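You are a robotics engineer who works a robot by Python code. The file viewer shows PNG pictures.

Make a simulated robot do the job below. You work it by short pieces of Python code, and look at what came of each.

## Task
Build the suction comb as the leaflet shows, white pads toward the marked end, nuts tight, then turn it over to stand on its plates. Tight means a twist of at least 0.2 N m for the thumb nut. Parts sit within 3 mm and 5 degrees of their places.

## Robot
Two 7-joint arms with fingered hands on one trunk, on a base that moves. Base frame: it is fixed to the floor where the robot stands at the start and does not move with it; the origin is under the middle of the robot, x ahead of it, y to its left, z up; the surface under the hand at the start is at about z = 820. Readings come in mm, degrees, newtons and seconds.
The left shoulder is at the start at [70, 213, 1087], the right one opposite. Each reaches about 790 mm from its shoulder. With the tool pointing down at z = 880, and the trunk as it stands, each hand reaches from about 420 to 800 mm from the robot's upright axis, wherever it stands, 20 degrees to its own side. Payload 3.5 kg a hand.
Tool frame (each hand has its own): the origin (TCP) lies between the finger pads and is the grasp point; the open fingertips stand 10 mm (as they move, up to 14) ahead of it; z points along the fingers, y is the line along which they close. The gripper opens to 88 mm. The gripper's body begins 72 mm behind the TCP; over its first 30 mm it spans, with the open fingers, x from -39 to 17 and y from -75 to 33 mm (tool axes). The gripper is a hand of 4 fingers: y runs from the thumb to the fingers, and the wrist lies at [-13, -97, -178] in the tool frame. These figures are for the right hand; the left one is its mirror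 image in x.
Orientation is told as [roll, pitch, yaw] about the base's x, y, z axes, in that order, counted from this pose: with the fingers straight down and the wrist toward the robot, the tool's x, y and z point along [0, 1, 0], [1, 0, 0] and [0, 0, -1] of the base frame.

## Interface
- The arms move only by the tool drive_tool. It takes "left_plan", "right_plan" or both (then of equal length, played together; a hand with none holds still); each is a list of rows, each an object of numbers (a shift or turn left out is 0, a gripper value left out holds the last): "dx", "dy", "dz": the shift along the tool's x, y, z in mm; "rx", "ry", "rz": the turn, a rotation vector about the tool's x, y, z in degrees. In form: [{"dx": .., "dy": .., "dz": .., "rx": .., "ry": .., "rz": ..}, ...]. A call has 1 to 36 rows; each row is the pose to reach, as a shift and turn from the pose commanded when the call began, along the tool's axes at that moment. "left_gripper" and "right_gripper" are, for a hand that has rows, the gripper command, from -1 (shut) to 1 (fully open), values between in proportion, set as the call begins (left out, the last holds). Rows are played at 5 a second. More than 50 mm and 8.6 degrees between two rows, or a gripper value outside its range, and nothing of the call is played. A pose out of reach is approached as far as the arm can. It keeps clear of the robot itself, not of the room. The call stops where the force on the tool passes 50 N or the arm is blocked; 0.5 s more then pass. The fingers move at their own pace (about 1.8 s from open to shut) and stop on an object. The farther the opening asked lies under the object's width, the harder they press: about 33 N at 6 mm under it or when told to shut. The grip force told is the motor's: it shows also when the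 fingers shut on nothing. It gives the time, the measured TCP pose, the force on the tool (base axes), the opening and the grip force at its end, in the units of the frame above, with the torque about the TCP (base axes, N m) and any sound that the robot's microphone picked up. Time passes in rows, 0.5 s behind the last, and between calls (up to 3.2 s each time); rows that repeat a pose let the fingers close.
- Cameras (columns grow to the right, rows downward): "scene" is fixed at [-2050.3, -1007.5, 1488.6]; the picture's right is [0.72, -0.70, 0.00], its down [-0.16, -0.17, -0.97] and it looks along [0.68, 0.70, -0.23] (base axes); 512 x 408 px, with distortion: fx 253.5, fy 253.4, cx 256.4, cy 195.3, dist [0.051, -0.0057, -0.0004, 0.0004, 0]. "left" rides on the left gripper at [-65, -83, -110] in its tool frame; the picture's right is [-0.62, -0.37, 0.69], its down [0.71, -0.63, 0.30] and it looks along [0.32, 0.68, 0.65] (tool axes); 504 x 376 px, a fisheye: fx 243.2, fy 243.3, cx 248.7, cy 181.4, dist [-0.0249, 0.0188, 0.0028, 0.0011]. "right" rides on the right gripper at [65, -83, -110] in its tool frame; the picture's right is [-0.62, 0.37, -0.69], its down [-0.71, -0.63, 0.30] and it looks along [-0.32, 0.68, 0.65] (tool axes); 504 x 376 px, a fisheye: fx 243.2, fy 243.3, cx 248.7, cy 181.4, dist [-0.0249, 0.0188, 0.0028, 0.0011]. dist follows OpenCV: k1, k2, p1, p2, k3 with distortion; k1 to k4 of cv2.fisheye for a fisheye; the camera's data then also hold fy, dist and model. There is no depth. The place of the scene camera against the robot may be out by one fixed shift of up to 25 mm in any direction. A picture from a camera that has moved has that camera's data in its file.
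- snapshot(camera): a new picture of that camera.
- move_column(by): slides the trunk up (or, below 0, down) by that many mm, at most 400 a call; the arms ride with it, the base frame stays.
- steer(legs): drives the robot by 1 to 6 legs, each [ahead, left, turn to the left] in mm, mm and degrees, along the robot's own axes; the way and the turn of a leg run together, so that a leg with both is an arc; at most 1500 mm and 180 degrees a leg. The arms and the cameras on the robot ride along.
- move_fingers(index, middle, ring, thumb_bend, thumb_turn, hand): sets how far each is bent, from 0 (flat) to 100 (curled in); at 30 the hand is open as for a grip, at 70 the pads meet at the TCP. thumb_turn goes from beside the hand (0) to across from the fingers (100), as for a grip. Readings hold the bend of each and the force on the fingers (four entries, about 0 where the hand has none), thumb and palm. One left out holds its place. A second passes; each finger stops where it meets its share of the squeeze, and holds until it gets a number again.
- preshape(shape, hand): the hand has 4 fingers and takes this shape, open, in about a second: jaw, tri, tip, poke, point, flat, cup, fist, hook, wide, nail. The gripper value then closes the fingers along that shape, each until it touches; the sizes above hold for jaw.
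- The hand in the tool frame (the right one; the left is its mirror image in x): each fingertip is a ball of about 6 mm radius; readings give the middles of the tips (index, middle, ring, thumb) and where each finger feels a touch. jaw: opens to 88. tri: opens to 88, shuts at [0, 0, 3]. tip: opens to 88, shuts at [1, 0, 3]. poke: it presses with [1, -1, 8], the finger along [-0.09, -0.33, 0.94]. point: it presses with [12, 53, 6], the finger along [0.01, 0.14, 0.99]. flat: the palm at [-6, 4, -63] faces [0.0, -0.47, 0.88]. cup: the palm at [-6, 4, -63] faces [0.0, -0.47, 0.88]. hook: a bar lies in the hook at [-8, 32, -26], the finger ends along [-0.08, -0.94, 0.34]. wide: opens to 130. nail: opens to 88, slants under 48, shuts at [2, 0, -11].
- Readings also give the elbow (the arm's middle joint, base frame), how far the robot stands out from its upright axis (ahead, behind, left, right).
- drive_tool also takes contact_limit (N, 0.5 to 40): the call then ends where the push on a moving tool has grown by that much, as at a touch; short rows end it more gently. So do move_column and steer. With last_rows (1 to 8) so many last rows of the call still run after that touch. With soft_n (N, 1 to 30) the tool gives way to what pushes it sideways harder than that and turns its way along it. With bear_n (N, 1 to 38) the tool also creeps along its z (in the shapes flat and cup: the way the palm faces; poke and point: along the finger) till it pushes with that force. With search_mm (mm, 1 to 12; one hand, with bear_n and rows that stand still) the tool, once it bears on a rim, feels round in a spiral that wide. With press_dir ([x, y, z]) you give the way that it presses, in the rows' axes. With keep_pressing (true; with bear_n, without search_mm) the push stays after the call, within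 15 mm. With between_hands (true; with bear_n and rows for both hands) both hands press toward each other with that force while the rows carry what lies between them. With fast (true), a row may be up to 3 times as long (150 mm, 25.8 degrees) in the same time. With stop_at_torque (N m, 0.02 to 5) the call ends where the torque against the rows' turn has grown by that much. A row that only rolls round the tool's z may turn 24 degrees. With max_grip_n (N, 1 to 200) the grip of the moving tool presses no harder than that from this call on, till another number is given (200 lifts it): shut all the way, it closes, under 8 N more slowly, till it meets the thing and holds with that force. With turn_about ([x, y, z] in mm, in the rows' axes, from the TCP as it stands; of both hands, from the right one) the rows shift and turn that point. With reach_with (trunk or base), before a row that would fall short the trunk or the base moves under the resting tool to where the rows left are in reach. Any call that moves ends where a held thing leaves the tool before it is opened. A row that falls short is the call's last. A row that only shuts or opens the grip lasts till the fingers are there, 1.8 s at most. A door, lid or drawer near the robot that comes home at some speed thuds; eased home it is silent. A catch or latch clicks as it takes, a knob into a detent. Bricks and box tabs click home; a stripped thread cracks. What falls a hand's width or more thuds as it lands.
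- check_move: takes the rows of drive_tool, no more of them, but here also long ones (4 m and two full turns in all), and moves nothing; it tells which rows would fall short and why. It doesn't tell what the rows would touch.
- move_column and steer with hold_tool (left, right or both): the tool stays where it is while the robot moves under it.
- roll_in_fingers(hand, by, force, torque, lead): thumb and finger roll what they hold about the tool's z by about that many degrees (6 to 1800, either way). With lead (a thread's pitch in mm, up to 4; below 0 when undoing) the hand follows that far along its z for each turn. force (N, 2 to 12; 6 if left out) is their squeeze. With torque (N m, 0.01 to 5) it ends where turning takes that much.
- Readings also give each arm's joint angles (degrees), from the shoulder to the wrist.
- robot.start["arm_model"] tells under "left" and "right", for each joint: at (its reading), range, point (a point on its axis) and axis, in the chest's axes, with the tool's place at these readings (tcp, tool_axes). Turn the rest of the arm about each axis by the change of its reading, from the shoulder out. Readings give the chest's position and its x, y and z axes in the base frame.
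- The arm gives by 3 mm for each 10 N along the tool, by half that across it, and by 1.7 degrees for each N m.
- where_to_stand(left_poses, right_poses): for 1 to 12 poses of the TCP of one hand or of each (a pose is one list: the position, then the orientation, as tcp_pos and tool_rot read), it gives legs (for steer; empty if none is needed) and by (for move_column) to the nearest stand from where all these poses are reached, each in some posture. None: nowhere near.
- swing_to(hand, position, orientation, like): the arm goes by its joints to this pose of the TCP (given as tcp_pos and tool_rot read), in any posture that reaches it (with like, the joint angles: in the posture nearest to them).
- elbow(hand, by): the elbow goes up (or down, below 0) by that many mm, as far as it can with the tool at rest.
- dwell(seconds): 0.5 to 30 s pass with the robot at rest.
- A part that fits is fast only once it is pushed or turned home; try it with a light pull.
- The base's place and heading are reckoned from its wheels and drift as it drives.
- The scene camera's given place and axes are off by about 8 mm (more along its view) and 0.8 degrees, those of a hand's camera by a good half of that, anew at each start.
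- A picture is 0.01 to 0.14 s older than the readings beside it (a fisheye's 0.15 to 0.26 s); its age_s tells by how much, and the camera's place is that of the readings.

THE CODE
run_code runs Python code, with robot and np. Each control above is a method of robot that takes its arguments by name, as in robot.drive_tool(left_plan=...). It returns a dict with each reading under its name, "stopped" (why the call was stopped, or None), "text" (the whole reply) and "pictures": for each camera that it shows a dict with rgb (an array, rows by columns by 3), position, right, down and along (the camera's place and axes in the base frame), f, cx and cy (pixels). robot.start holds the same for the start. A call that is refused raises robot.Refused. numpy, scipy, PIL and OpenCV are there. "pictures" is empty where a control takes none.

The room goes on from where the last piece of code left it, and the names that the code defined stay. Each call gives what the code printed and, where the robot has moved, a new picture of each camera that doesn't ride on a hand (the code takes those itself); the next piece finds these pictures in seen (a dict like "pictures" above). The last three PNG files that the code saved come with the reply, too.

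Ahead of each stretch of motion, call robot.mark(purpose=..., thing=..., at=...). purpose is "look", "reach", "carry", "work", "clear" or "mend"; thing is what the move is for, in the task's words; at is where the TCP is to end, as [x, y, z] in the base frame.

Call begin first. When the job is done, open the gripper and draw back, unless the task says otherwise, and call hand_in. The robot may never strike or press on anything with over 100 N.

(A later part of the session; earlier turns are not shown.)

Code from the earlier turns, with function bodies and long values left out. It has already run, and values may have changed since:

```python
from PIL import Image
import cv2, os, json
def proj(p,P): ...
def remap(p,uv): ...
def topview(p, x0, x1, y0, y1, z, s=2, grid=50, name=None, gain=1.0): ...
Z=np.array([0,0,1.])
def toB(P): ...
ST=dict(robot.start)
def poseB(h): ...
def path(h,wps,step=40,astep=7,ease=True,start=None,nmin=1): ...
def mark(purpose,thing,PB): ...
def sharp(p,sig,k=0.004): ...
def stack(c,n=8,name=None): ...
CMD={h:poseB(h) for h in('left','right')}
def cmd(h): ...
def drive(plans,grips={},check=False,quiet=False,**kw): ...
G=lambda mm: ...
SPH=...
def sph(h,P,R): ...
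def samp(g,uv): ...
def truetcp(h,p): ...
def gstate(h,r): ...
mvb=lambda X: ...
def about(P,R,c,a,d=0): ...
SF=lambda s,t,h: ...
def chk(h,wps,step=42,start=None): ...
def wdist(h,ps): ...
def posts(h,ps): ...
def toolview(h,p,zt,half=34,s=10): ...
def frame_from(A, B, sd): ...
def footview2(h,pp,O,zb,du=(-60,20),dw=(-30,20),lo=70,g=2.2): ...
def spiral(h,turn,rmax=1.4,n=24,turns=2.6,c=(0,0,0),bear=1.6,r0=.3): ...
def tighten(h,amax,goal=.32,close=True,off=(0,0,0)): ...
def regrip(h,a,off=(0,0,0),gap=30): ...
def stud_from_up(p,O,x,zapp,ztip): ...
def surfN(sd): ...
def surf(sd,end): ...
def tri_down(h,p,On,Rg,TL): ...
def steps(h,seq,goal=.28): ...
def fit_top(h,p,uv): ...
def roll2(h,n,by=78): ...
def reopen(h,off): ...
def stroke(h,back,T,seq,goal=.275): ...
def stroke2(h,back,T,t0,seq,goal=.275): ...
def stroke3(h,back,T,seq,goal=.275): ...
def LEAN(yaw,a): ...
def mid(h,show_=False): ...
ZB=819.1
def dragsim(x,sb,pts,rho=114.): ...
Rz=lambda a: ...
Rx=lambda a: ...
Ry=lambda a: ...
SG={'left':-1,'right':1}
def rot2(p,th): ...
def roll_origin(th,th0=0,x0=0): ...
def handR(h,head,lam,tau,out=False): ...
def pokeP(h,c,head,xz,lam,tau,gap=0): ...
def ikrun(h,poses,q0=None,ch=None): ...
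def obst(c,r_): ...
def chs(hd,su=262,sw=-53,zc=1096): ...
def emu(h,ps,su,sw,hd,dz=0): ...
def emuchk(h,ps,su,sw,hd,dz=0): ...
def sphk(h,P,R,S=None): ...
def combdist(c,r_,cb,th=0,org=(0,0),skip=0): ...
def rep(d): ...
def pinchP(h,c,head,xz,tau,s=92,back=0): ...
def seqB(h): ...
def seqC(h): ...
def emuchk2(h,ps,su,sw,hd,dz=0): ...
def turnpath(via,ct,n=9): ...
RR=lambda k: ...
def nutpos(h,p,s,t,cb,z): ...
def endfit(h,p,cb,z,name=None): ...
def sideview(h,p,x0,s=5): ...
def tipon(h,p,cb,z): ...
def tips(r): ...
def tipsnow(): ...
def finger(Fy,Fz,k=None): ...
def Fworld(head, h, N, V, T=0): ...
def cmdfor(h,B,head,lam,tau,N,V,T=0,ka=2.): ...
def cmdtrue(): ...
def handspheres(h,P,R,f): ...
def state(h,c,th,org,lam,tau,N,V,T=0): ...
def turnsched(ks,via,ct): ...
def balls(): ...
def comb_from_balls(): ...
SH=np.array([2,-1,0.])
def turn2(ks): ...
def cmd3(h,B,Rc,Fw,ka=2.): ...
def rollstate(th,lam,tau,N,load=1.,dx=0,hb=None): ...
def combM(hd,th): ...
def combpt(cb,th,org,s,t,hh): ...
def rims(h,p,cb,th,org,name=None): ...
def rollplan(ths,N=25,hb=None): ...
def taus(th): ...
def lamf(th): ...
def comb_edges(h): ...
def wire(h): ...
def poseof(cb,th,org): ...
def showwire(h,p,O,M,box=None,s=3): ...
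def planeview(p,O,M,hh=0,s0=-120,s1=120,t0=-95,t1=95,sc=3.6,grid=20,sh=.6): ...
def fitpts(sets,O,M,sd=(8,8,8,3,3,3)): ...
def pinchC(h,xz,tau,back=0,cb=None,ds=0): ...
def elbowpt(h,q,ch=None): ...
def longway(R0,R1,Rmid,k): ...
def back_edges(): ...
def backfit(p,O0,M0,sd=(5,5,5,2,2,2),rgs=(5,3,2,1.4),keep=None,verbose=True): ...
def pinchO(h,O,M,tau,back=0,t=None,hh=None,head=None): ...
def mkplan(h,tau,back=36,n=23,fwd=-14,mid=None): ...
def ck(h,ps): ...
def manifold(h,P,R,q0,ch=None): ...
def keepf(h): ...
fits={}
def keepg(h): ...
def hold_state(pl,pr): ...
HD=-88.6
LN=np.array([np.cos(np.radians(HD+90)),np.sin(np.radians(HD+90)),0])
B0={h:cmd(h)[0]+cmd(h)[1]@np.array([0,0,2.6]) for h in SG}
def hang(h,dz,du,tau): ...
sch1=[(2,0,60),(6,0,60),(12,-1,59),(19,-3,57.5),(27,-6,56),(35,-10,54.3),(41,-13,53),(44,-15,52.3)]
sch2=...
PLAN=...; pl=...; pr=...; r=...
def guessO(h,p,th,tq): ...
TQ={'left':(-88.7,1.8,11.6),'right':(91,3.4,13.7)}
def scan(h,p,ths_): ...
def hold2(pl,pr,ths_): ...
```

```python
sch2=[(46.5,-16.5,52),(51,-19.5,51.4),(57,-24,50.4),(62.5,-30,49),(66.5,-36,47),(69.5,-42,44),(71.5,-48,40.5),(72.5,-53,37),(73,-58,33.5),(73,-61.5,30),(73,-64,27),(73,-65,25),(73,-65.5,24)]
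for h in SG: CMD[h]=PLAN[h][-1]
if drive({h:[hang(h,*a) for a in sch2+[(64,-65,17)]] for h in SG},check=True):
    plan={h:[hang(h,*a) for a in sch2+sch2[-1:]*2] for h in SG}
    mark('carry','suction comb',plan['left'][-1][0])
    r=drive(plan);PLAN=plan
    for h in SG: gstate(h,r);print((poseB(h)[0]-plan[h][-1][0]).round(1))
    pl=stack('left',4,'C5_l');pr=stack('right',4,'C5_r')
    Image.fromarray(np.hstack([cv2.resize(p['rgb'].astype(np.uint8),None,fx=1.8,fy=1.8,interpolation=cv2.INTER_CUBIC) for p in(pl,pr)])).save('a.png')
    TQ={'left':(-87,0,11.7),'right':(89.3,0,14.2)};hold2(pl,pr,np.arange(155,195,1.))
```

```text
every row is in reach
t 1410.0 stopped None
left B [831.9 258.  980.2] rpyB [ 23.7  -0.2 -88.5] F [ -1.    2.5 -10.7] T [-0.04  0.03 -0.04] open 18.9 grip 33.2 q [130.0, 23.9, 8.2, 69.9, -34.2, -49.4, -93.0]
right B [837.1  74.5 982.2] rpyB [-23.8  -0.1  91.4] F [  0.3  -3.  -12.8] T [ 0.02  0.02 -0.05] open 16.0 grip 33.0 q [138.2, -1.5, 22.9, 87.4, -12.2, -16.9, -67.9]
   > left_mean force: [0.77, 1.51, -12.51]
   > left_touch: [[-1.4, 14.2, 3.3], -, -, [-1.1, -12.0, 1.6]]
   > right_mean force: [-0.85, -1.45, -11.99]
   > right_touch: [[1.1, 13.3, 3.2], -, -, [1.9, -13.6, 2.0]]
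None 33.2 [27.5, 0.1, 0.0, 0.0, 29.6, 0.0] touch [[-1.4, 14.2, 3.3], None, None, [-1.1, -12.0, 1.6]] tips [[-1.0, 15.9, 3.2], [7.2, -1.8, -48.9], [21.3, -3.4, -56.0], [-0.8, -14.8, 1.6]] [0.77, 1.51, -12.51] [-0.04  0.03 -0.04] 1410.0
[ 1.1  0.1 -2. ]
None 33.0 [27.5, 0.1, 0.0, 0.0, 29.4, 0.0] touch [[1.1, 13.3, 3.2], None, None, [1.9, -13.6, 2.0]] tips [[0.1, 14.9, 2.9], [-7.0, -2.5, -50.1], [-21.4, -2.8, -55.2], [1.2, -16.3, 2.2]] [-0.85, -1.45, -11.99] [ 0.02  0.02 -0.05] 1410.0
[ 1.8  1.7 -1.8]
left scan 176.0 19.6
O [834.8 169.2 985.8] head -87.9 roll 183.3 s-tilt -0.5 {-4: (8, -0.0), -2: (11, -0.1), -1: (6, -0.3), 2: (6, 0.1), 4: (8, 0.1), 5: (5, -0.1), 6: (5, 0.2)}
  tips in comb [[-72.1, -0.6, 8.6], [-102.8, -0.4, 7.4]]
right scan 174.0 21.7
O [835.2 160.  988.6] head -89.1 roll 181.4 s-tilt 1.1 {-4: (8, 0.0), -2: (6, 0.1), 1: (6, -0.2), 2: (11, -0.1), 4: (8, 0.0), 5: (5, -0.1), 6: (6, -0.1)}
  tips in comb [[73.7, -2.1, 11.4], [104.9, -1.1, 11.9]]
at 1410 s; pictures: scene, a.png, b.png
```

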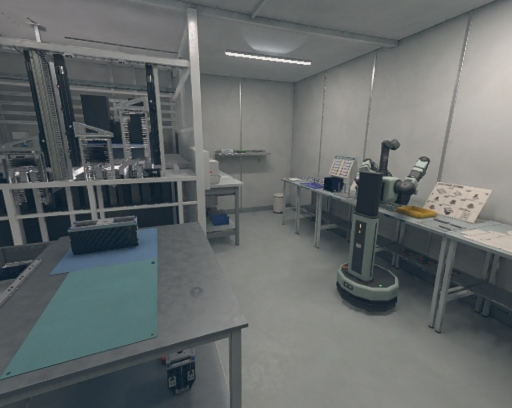

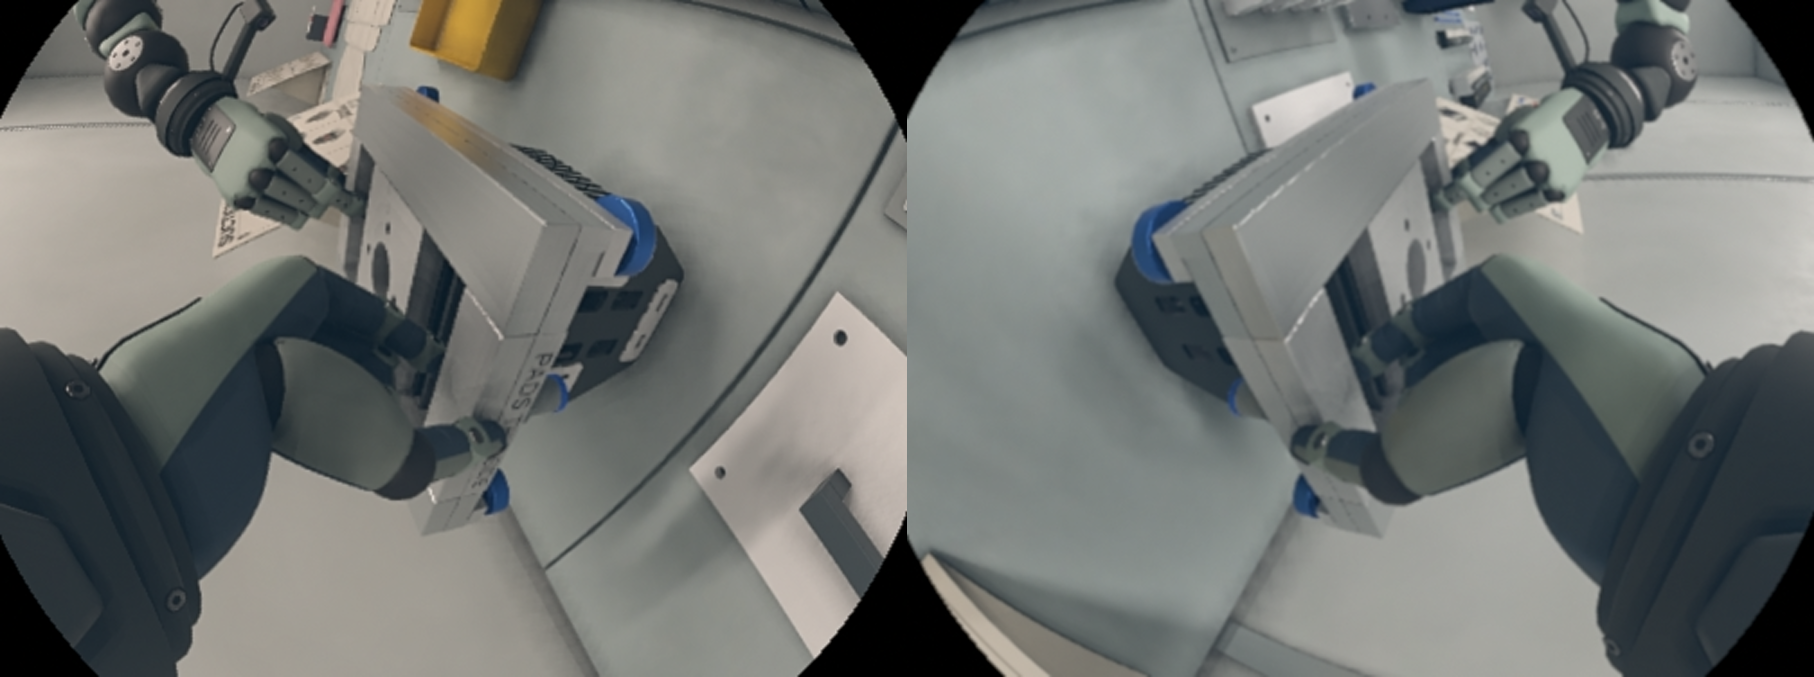

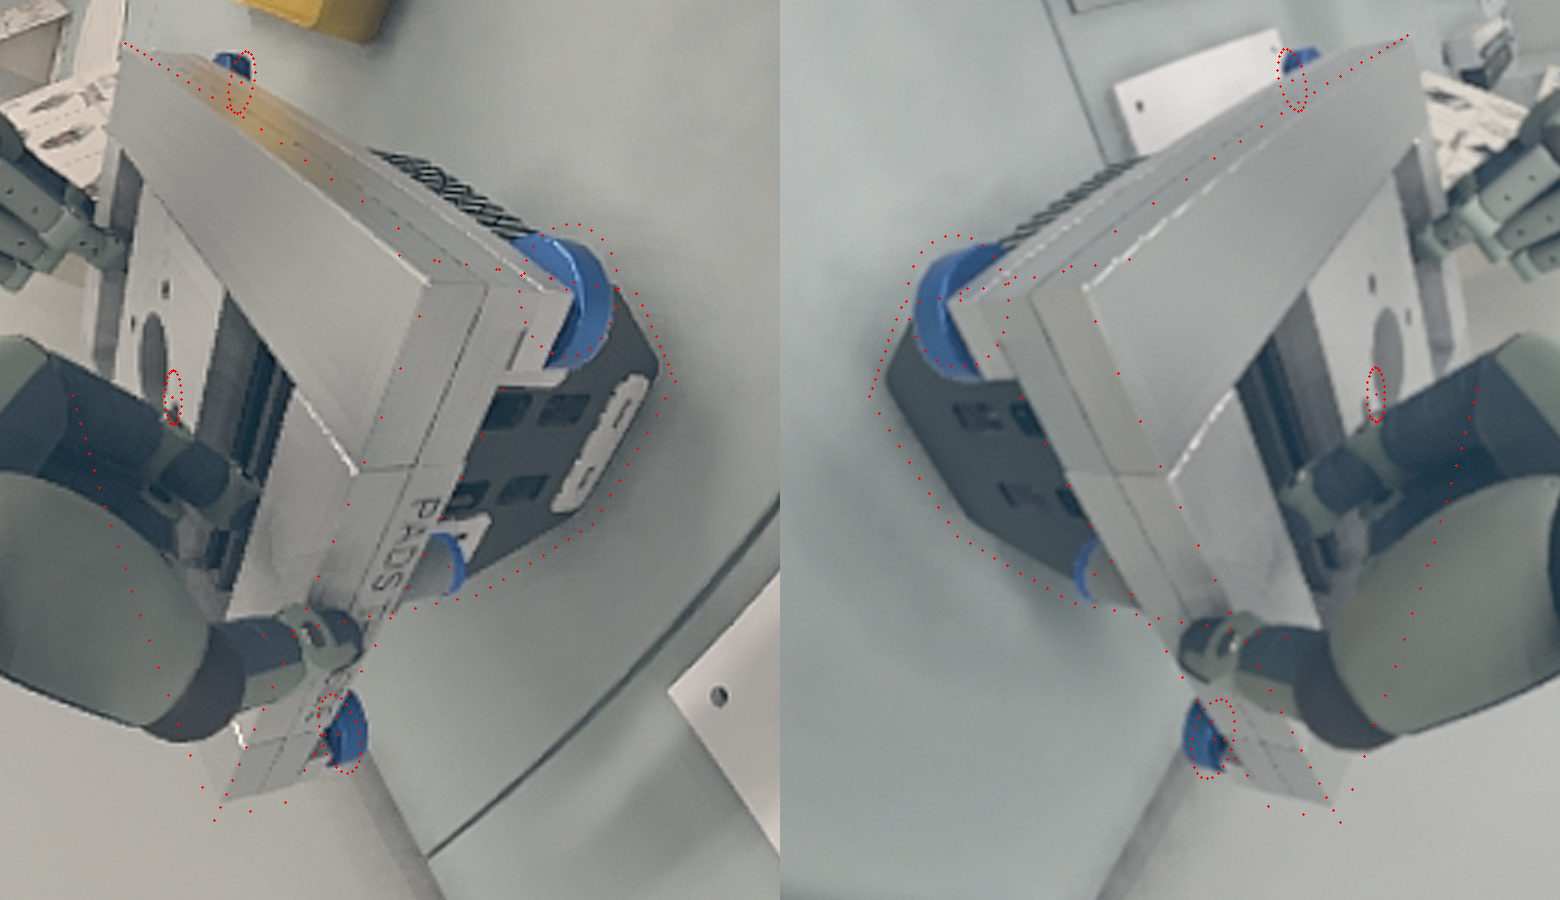

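```python
for h in SG: CMD[h]=PLAN[h][-1]
sch=[(72,-65.5,25),(70.3,-65.5,26),(68.6,-65.5,26),(67,-65.5,26),(65.6,-65.5,26),(64.5,-65.5,26),(63.7,-65.5,26)]
plan={h:[hang(h,*a) for a in sch+sch[-1:]*2] for h in SG}
mark('carry','suction comb',plan['left'][-1][0])
r=drive(plan);PLAN=plan
for h in SG: gstate(h,r);print((poseB(h)[0]-plan[h][-1][0]).round(1))
pl=stack('left',4,'C6_l');pr=stack('right',4,'C6_r')
TQ={'left':(-87.4,-.5,8),'right':(89.3,-1.5,11.6)};hold2(pl,pr,np.arange(176,186,1.))
```

```text
t 1411.9 stopped None
left B [829.2 257.5 977.8] rpyB [ 26.6  -0.2 -88.6] F [-3.2  3.6 -2. ] T [-0.01  0.05  0.04] open 18.9 grip 33.5 q [130.4, 23.9, 6.8, 72.1, -34.9, -45.6, -95.3]
right B [835.   72.5 979. ] rpyB [-26.2  -0.2  91.1] F [-0.1 -3.5 -2.7] T [ 0.07  0.05 -0.03] open 16.0 grip 33.2 q [138.3, -2.3, 22.3, 88.9, -12.0, -13.4, -69.0]
   > left_mean force: [-1.45, 4.31, -1.58]
   > left_touch: [[-1.8, 14.2, 3.2], -, -, [-0.4, -12.0, 2.9]]
   > right_mean force: [-2.52, -2.43, -2.4]
   > right_touch: [[1.4, 13.4, 2.6], -, -, [-0.3, -13.2, 2.0]]
None 33.5 [27.7, 0.1, 0.0, 0.0, 31.4, 0.0] touch [[-1.8, 14.2, 3.2], None, None, [-0.4, -12.0, 2.9]] tips [[-1.0, 15.9, 3.2], [7.2, -1.8, -48.9], [21.3, -3.4, -56.0], [-0.8, -14.8, 1.6]] [-1.45, 4.31, -1.58] [-0.01  0.05  0.04] 1411.9
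[-1.5 -0.4  4.9]
None 33.2 [28.0, 0.1, 0.1, 0.0, 30.9, 0.1] touch [[1.4, 13.4, 2.6], None, None, [-0.3, -13.2, 2.0]] tips [[0.1, 14.9, 2.9], [-7.0, -2.5, -50.1], [-21.4, -2.8, -55.2], [0.4, -15.5, 1.7]] [-2.52, -2.43, -2.4] [ 0.07  0.05 -0.03] 1411.9
[-0.2 -0.4  4.3]
left scan 181.0 28.4
O [832.8 169.2 983.3] head -87.8 roll 181.9 s-tilt -0.6 {-4: (8, 0.0), -2: (11, -0.1), -1: (6, -0.0), 2: (6, 0.0), 4: (8, 0.0), 5: (5, -0.2), 6: (6, 0.0)}
  tips in comb [[-71.9, -0.9, 9.4], [-102.6, -0.7, 8.3]]
right scan 180.0 26.6
O [832.9 159.2 984.3] head -89.3 roll 181.7 s-tilt 1.1 {-4: (8, -0.0), -2: (6, -0.0), 1: (6, -0.2), 2: (11, -0.0), 4: (8, 0.0), 5: (5, -0.0), 6: (6, 0.0)}
  tips in comb [[73.6, -2.4, 12.2], [104.0, -1.8, 11.9]]
at 1412 s; pictures: scene, b.png
```

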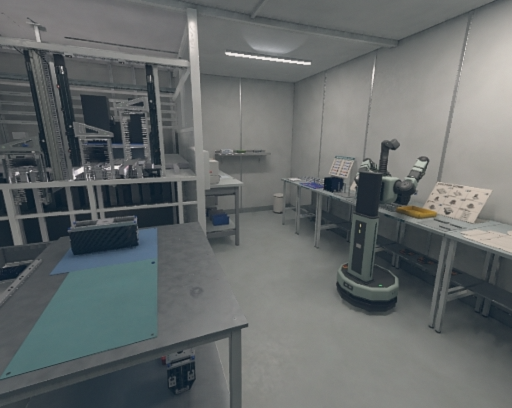

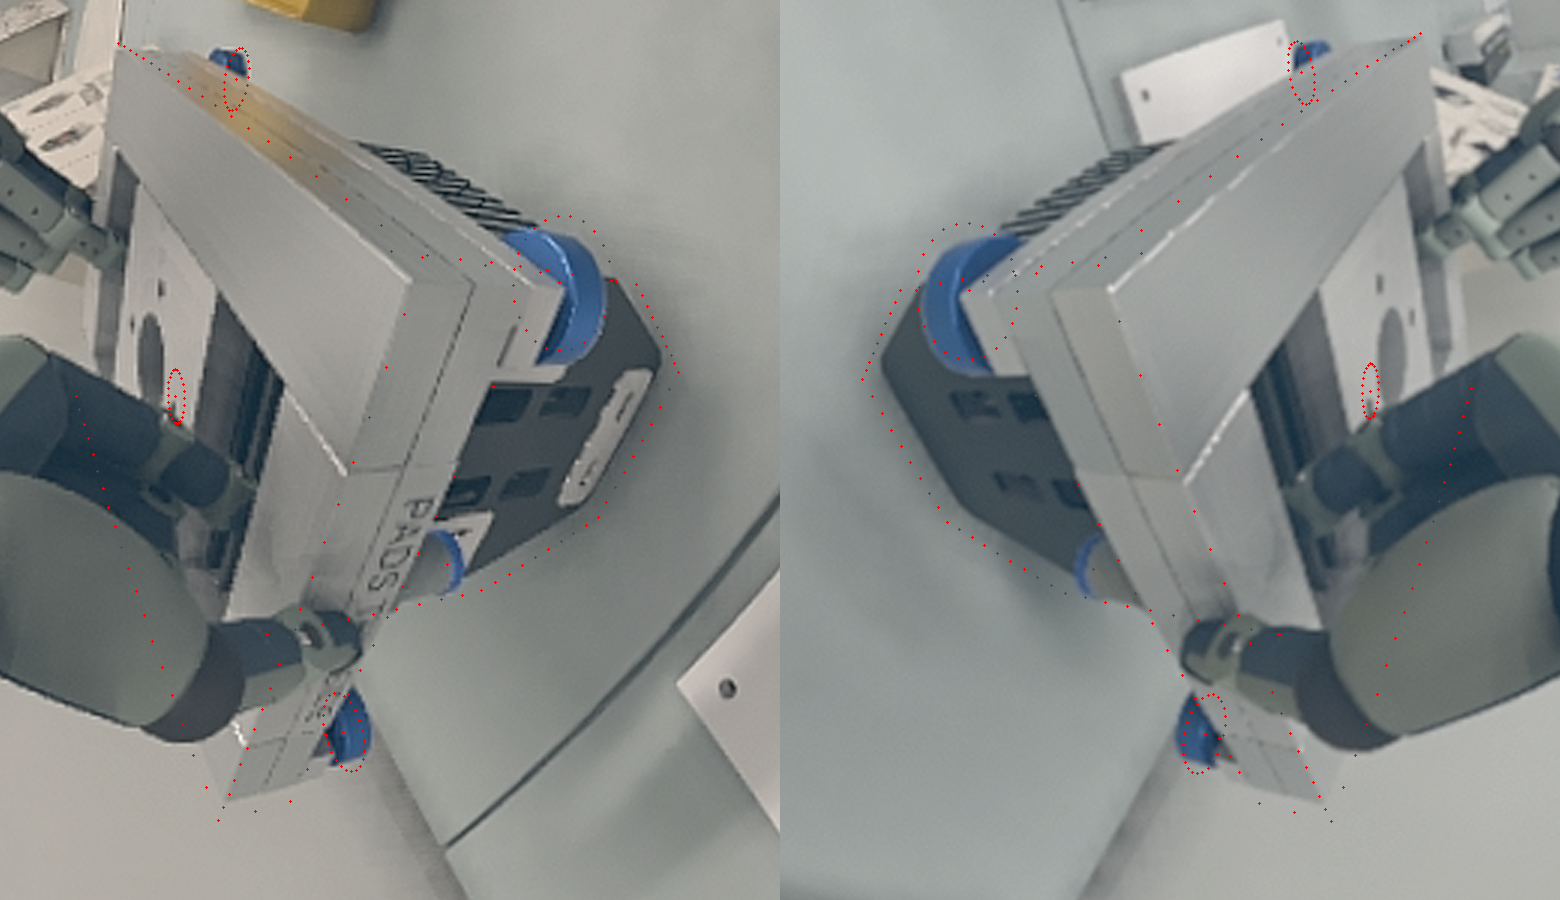

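```python
for h in SG: CMD[h]=PLAN[h][-1]
sch=[(63.5,-67,26.5),(63.2,-68.8,27.1),(62.9,-70.3,27.6),(62.7,-71.3,27.9)]
plan={h:[hang(h,*a) for a in sch+sch[-1:]*2] for h in SG}
mark('carry','suction comb',plan['left'][-1][0])
r=drive(plan);PLAN=plan
print('net force',(toB(r['left_mean force'])+toB(r['right_mean force'])).round(1))
pl=stack('left',4,'C7_l');pr=stack('right',4,'C7_r')
hold2(pl,pr,np.arange(176,186,1.))
```

```text
t 1413.2 stopped None
left B [824.3 256.8 976.3] rpyB [ 28.2  -0.1 -88.4] F [-3.   3.5 -1.3] T [-0.01  0.04  0.02] open 18.9 grip 32.9 q [132.5, 24.0, 4.7, 76.1, -35.3, -42.2, -97.5]
right B [829.8  73.1 977.7] rpyB [-27.9  -0.2  91. ] F [-1.8 -5.3 -1.7] T [ 0.05  0.03 -0.07] open 16.0 grip 32.9 q [139.2, -1.9, 23.6, 91.7, -10.1, -10.4, -70.5]
   > left_mean force: [-1.11, 4.53, -2.04]
   > left_touch: [[-0.7, 14.3, 2.0], -, -, [0.2, -11.8, 1.6]]
   > right_mean force: [-2.87, -3.23, -2.84]
   > right_touch: [[0.3, 12.7, 3.0], -, -, [0.1, -13.6, 2.3]]
net force [-4.2 -0.3 -4.9]
left scan 180.0 28.9
O [827.1 169.5 982.8] head -87.6 roll 179.5 s-tilt -0.5 {-4: (8, 0.1), -2: (11, -0.0), -1: (6, -0.0), 2: (6, 0.0), 4: (8, 0.0), 5: (5, -0.1), 6: (6, -0.1)}
  tips in comb [[-71.7, -0.8, 9.7], [-102.6, -2.1, 8.6]]
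right scan 177.0 26.9
O [827.4 158.9 984.9] head -89.2 roll 179.3 s-tilt 1.2 {-4: (8, 0.1), -2: (6, -0.0), 1: (6, -0.1), 2: (11, -0.1), 4: (8, 0.1), 5: (5, -0.1), 6: (6, -0.1)}
  tips in comb [[73.1, -2.6, 12.5], [103.5, -1.9, 12.2]]
at 1413 s; pictures: scene, b.png
```

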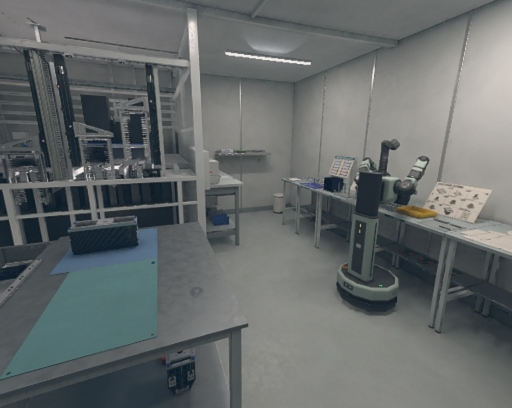

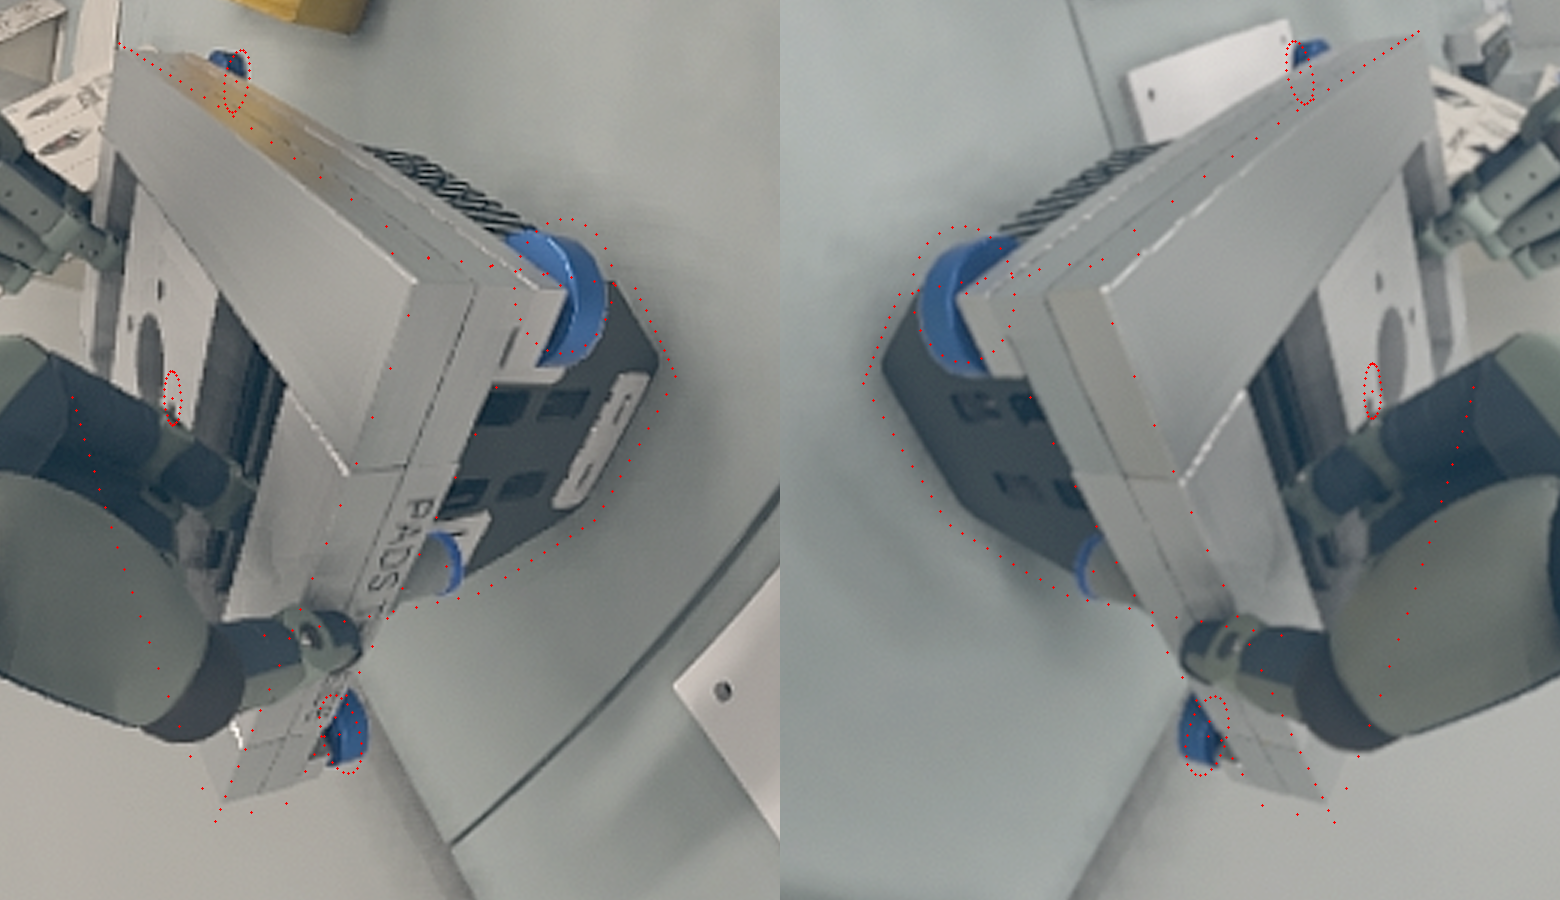

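```python
for h in SG: CMD[h]=PLAN[h][-1]
sch=[(63,-72.3,28),(63.5,-72.8,28),(64.5,-72.8,28),(66,-72.8,28),(66,-72.8,28)]
plan={h:[hang(h,*a) for a in sch] for h in SG}
mark('clear','suction comb',plan['left'][-1][0])
r=drive(plan,{h:G(39) for h in SG});PLAN=plan
for h in SG: gstate(h,r)
ok=all(max(r[h+'_finger forces'])<.6 and r[h+'_opening']>33 for h in SG);print(ok)
if ok:
    for h in SG: CMD[h]=PLAN[h][-1]
    plan={h:[hang(h,*a) for a in [(72,-73,28),(84,-75,28),(98,-81,28),(110,-92,28)]] for h in SG}
    mark('clear','suction comb',plan['left'][-1][0])
    r=drive(plan);PLAN=plan
pl=stack('left',4,'C8_l');pr=stack('right',4,'C8_r')
Image.fromarray(np.hstack([cv2.resize(p['rgb'].astype(np.uint8),None,fx=1.8,fy=1.8,interpolation=cv2.INTER_CUBIC) for p in(pl,pr)])).save('a.png')
for h,p in(('left',pl),('right',pr)): backfit(p,*fits[h][:2],sd=(4,4,4,1,2,1),rgs=(4,3,2,1.4),keep=keepg(h))
```

```text
t 1414.7 stopped None
left B [820.6 255.5 975.5] rpyB [ 27.9   0.  -88.5] F [ 0.2 -0.3  0.1] T [ 0.01  0.   -0.02] open 39.5 grip 0.0 q [132.8, 23.9, 4.4, 76.7, -35.3, -42.1, -97.6]
right B [828.4  72.6 976.5] rpyB [-27.9  -0.3  91.1] F [-0.2  0.5 -0.3] T [-0.03 -0.01  0.01] open 40.2 grip 0.0 q [139.5, -1.9, 23.7, 92.3, -10.1, -9.9, -70.4]
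None 0.0 [0.0, 0.1, 0.1, 0.0, 0.0, 0.1] touch None tips [[-0.3, 26.2, 3.5], [7.1, -3.0, -40.9], [21.4, -5.1, -48.0], [-0.1, -27.8, 2.4]] None [ 0.01  0.   -0.02] 1414.7
None 0.0 [0.0, 0.0, 0.0, 0.0, 0.0, 0.0] touch None tips [[0.0, 26.2, 2.9], [-6.6, -3.4, -39.7], [-20.9, -5.8, -47.6], [0.0, -27.2, 1.5]] None [-0.03 -0.01  0.01] 1414.7
True
t 1416.5 stopped None
left B [ 802.7  255.5 1019.3] rpyB [ 27.9   0.  -88.5] F [-0.9  0.5 -0.3] T [-0.01 -0.03  0.  ] open 39.5 grip 0.0 q [141.1, 25.3, 4.2, 81.4, -32.6, -45.3, -96.9]
right B [ 806.9   73.1 1020.4] rpyB [-27.9  -0.3  91.1] F [-0.7  0.4  0.3] T [-0.01 -0.04  0.  ] open 39.2 grip 0.0 q [146.9, -1.0, 25.5, 95.3, -9.3, -13.7, -67.3]
O [826.5 168.1 982. ] head -87.8 roll 178.9 s-tilt -0.9 {-4: (8, 0.0), -2: (11, -0.1), -1: (6, -0.2), 2: (6, 0.1), 4: (8, 0.1), 5: (5, -0.1), 6: (6, -0.4)}
O [825.3 160.6 985.7] head -89.1 roll 178.7 s-tilt 1.0 {-4: (8, 0.0), -2: (6, 0.0), 1: (6, -0.2), 2: (11, -0.0), 4: (8, -0.0), 5: (5, -0.1), 6: (5, -0.2)}
at 1417 s; pictures: scene, a.png
```

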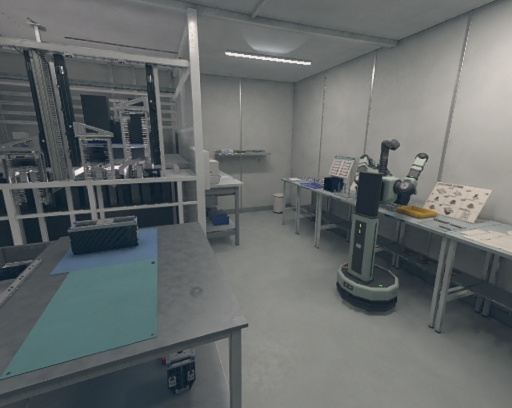

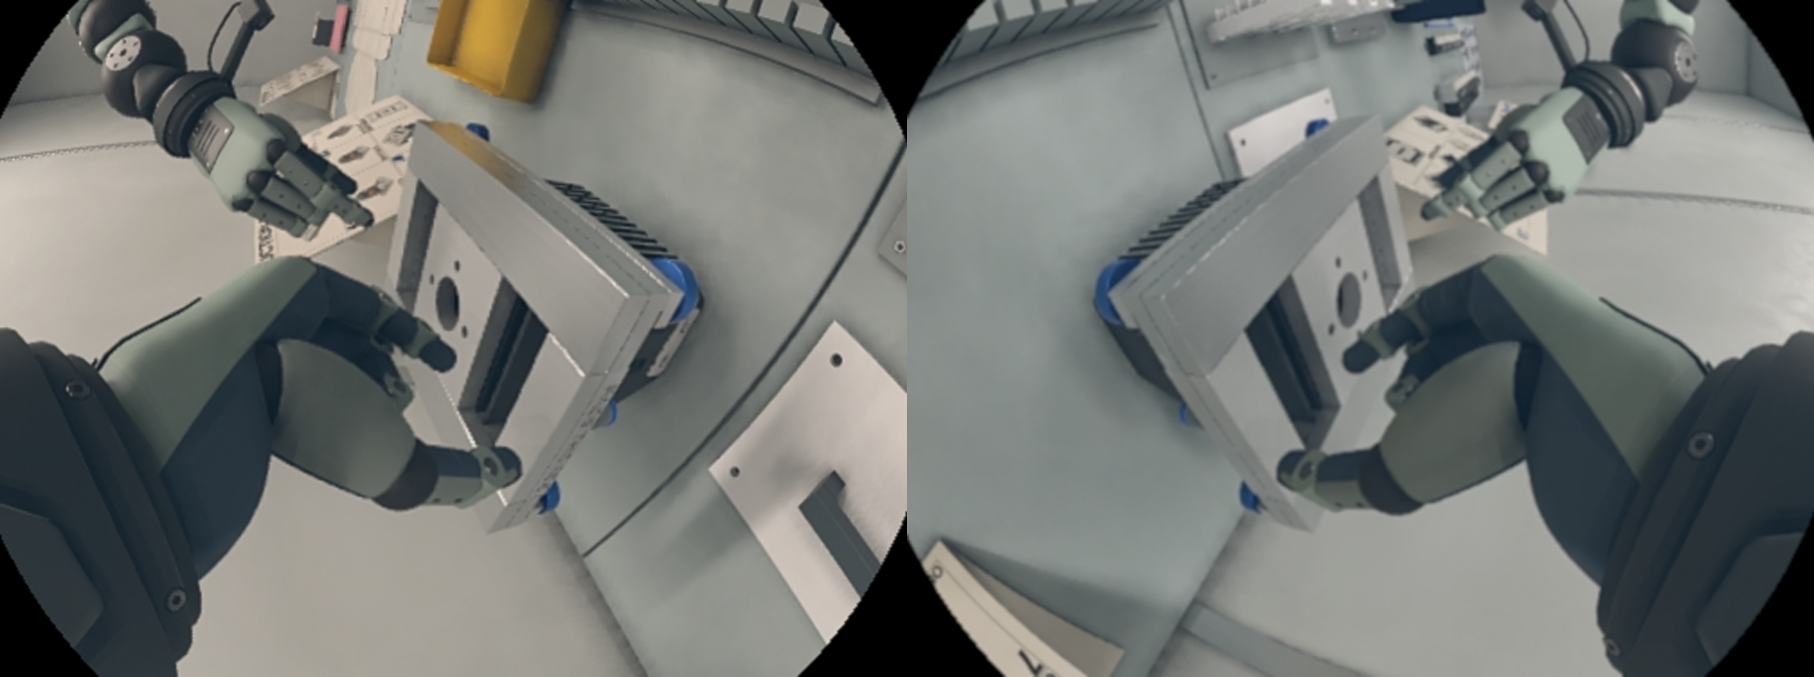

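```python
plan={}
for h in SG:
    CMD[h]=PLAN[h][-1];P,R=cmd(h);E=(np.array([682,165-SG[h]*108,1022.]),handR(h,HD,0,30,out=True))
    plan[h]=path(h,[(P+[-30,-SG[h]*4,10],R),E],26,7,True,CMD[h]);plan[h]+=[plan[h][-1]]*3
    print(h,rep({k:min(obst(sph(h,*p_)[0]-SH,SPH[:,3])[k] for p_ in plan[h]) for k in('posts','tray','leaf','teeth')}),wdist(h,plan[h])[-1],len(plan[h]))
if drive(plan,check=True):
    mark('clear','suction comb',plan['left'][-1][0])
    r=drive(plan,{h:1 for h in SG});PLAN=plan
    pl=stack('left',10,'D_l');pr=stack('right',10,'D_r')
    Image.fromarray(np.hstack([cv2.resize(p['rgb'].astype(np.uint8),None,fx=1.8,fy=1.8,interpolation=cv2.INTER_CUBIC) for p in(pl,pr)])).save('a.png')
```

```text
left {} 378 10
right {} 329 10
every row is in reach
t 1419.3 stopped None
left B [ 681.1  272.  1023.3] rpyB [ 29.8  -0.2 -88.5] F [ 0.8  0.3 -0.8] T [ 0.03 -0.01 -0.01] open 87.4 grip 0.1 q [164.3, 27.3, -15.8, 111.2, -33.9, -39.0, -110.1]
right B [ 679.3   56.8 1022.5] rpyB [-29.8  -0.1  91.1] F [ 0.3 -0.3 -0.6] T [-0.   -0.02 -0.03] open 76.8 grip 0.0 q [163.5, 2.3, 35.6, 124.1, -1.6, 1.1, -61.0]
at 1422 s; pictures: scene, a.png
```

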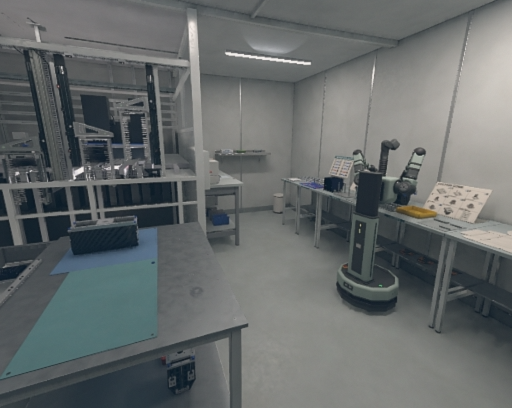

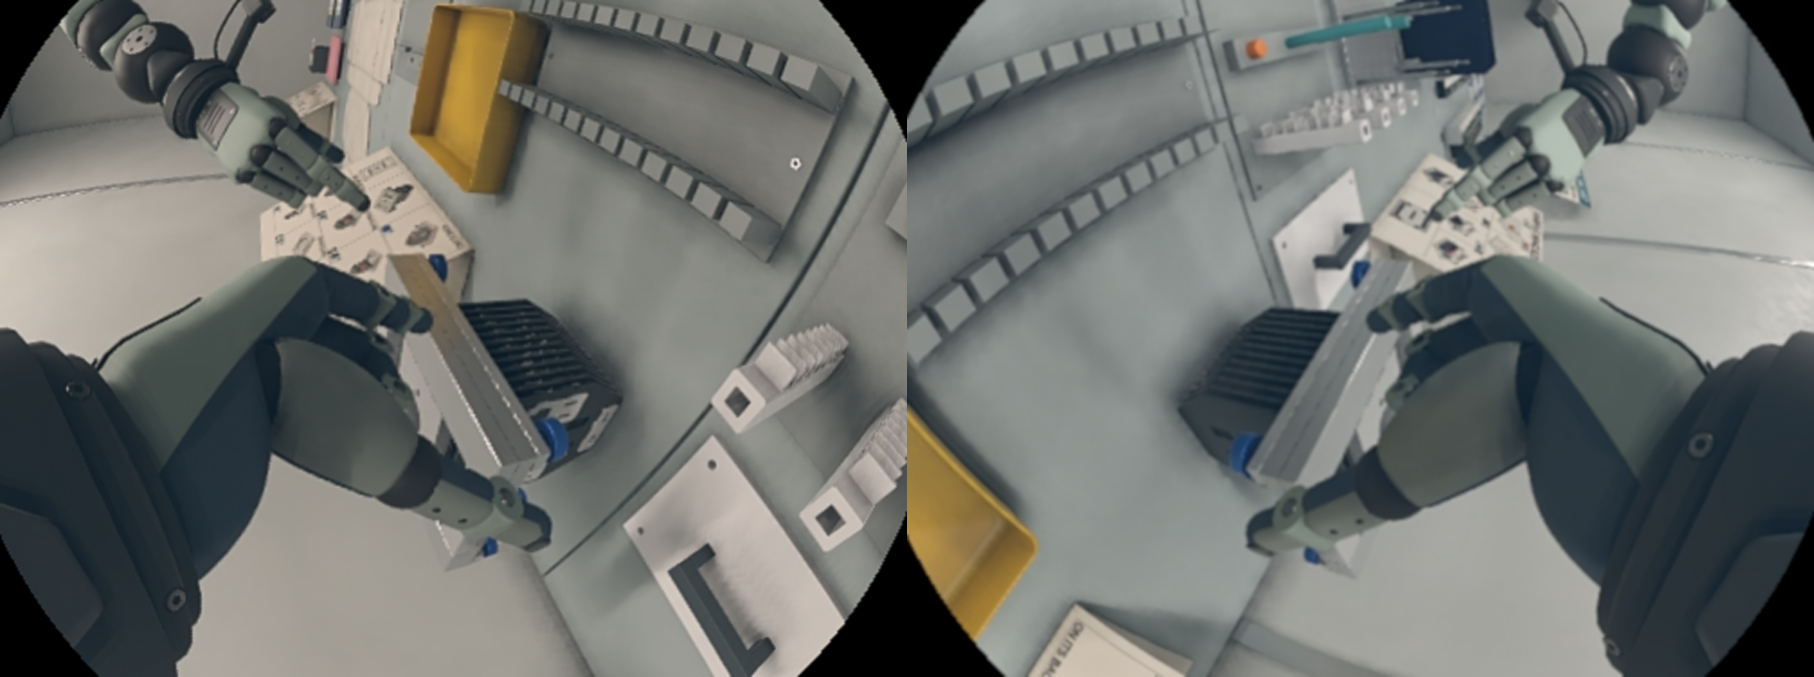

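```python
pl=stack('left',16,'D_l');pr=stack('right',16,'D_r')
def sideplane(p,O,M,t,s0=-120,s1=120,h0=-15,h1=175,sc=3.7,sh=.6,gain=1.7):
    ss=s0+np.arange(int((s1-s0)*sc))/sc;hh=h0+np.arange(int((h1-h0)*sc))/sc;S,H=np.meshgrid(ss,hh);Q=np.stack([S,np.full_like(S,t),H],-1)@M.T+O
    im=np.ascontiguousarray(np.clip(255*(remap(sharp(p,sh),proj(p,Q))/255.)**(1/gain),0,255).astype(np.uint8))
    for a in range(-100,101,20):
        cv2.putText(im,str(a),(int((a-s0)*sc)-10,12),0,.4,(255,0,0),1)
        for b in(0,60,116,162): cv2.drawMarker(im,(int(round((a-s0)*sc)),int(round((b-h0)*sc))),(255,0,0),cv2.MARKER_CROSS,5,1)
    return im
MF=combM(-88.5,180)
Image.fromarray(np.hstack([sideplane(pl,np.array([826.5,168,982.]),MF,62,sh=.5),sideplane(pr,np.array([825.3,161,984.5]),MF,62,sh=.7)])).save('a.png')
Image.fromarray(np.hstack([topview(pl,400,1060,-330,420,ZB,1.1,50),topview(pr,400,1060,-330,420,ZB,1.1,50)])).save('b.png')
```

```text
at 1427 s; pictures: a.png, b.png
```

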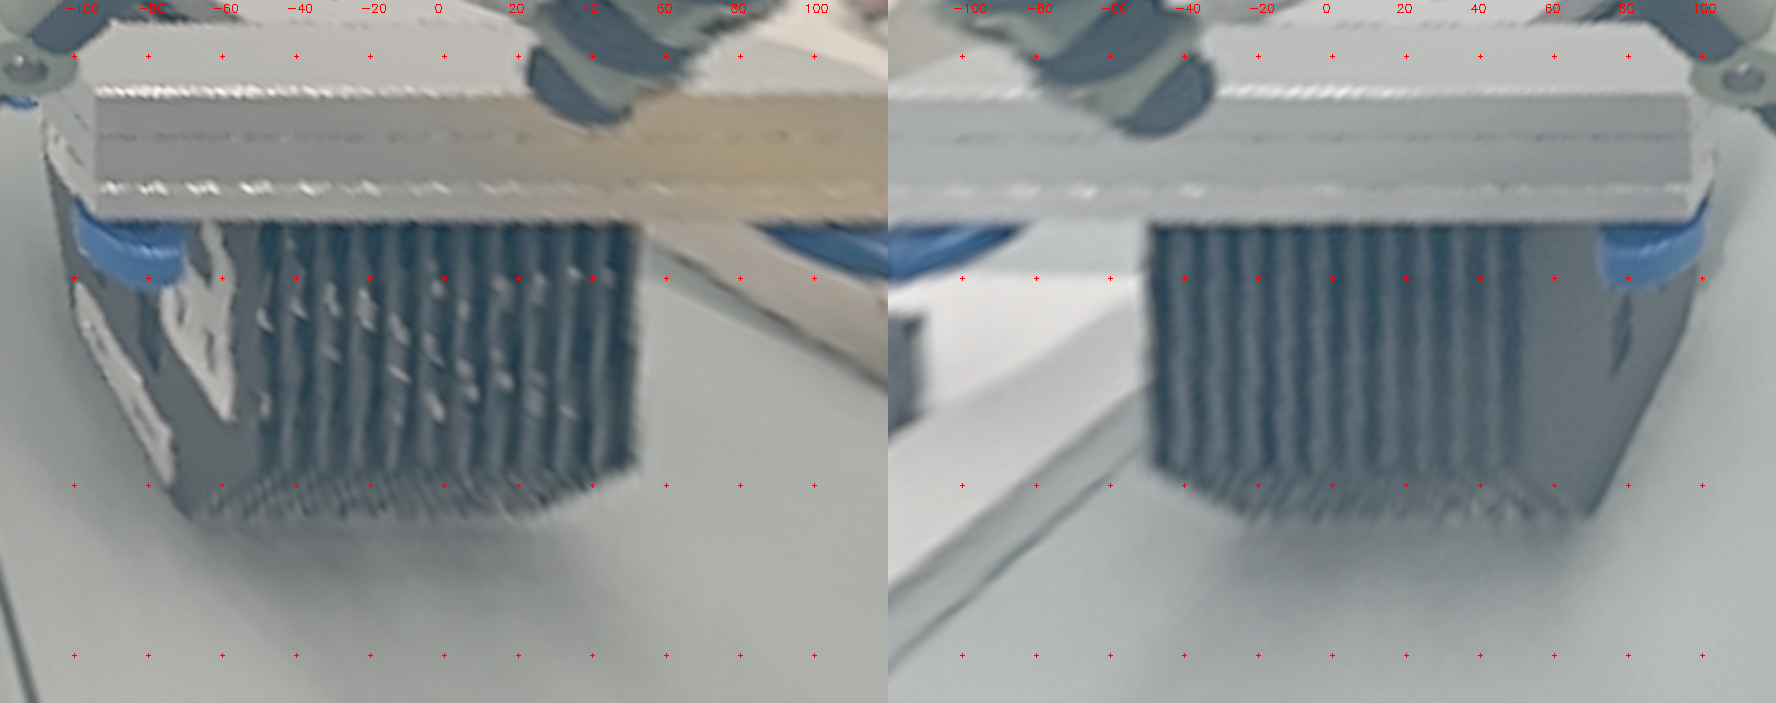

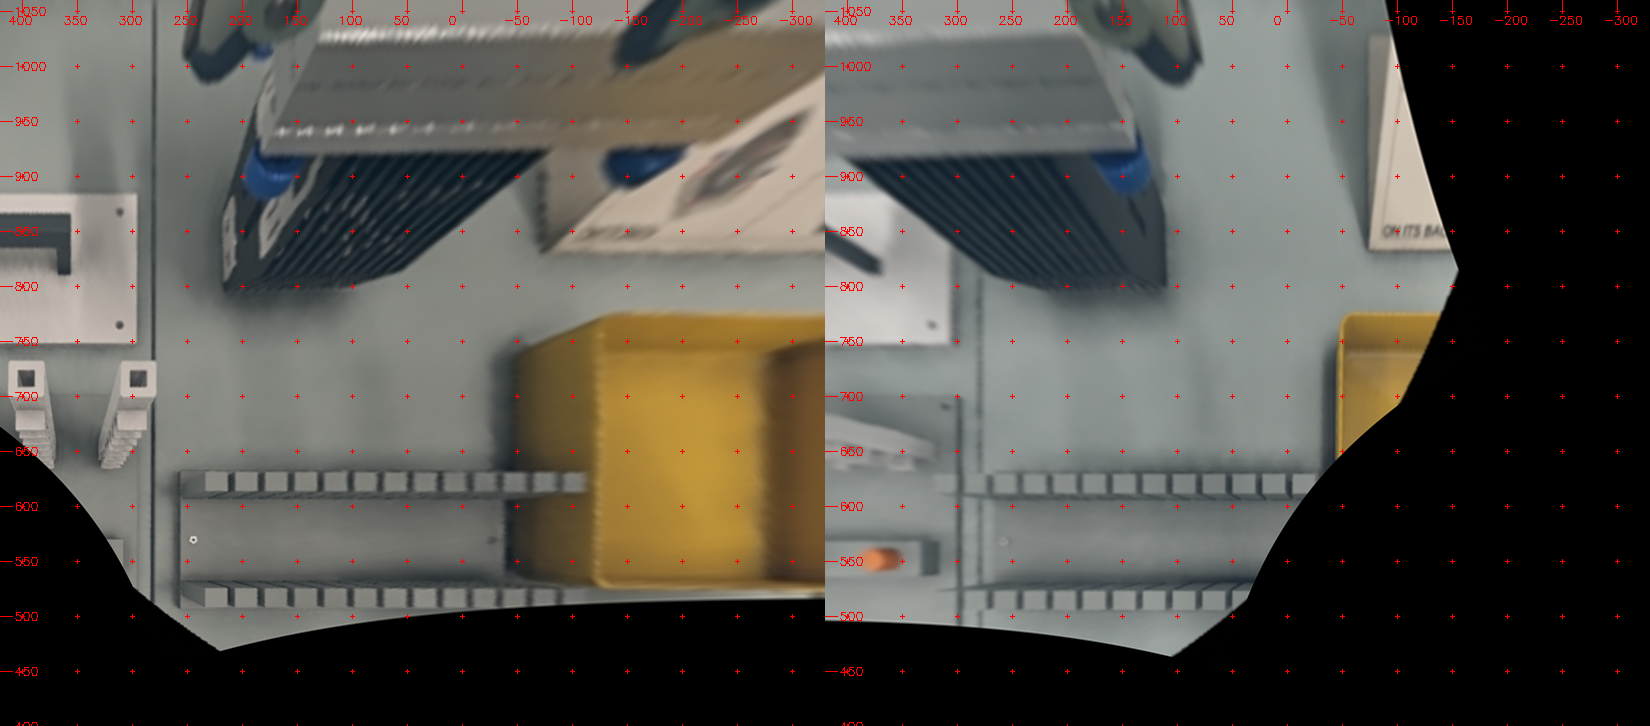

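Request:
hand_in()

```text
Handed in.
```

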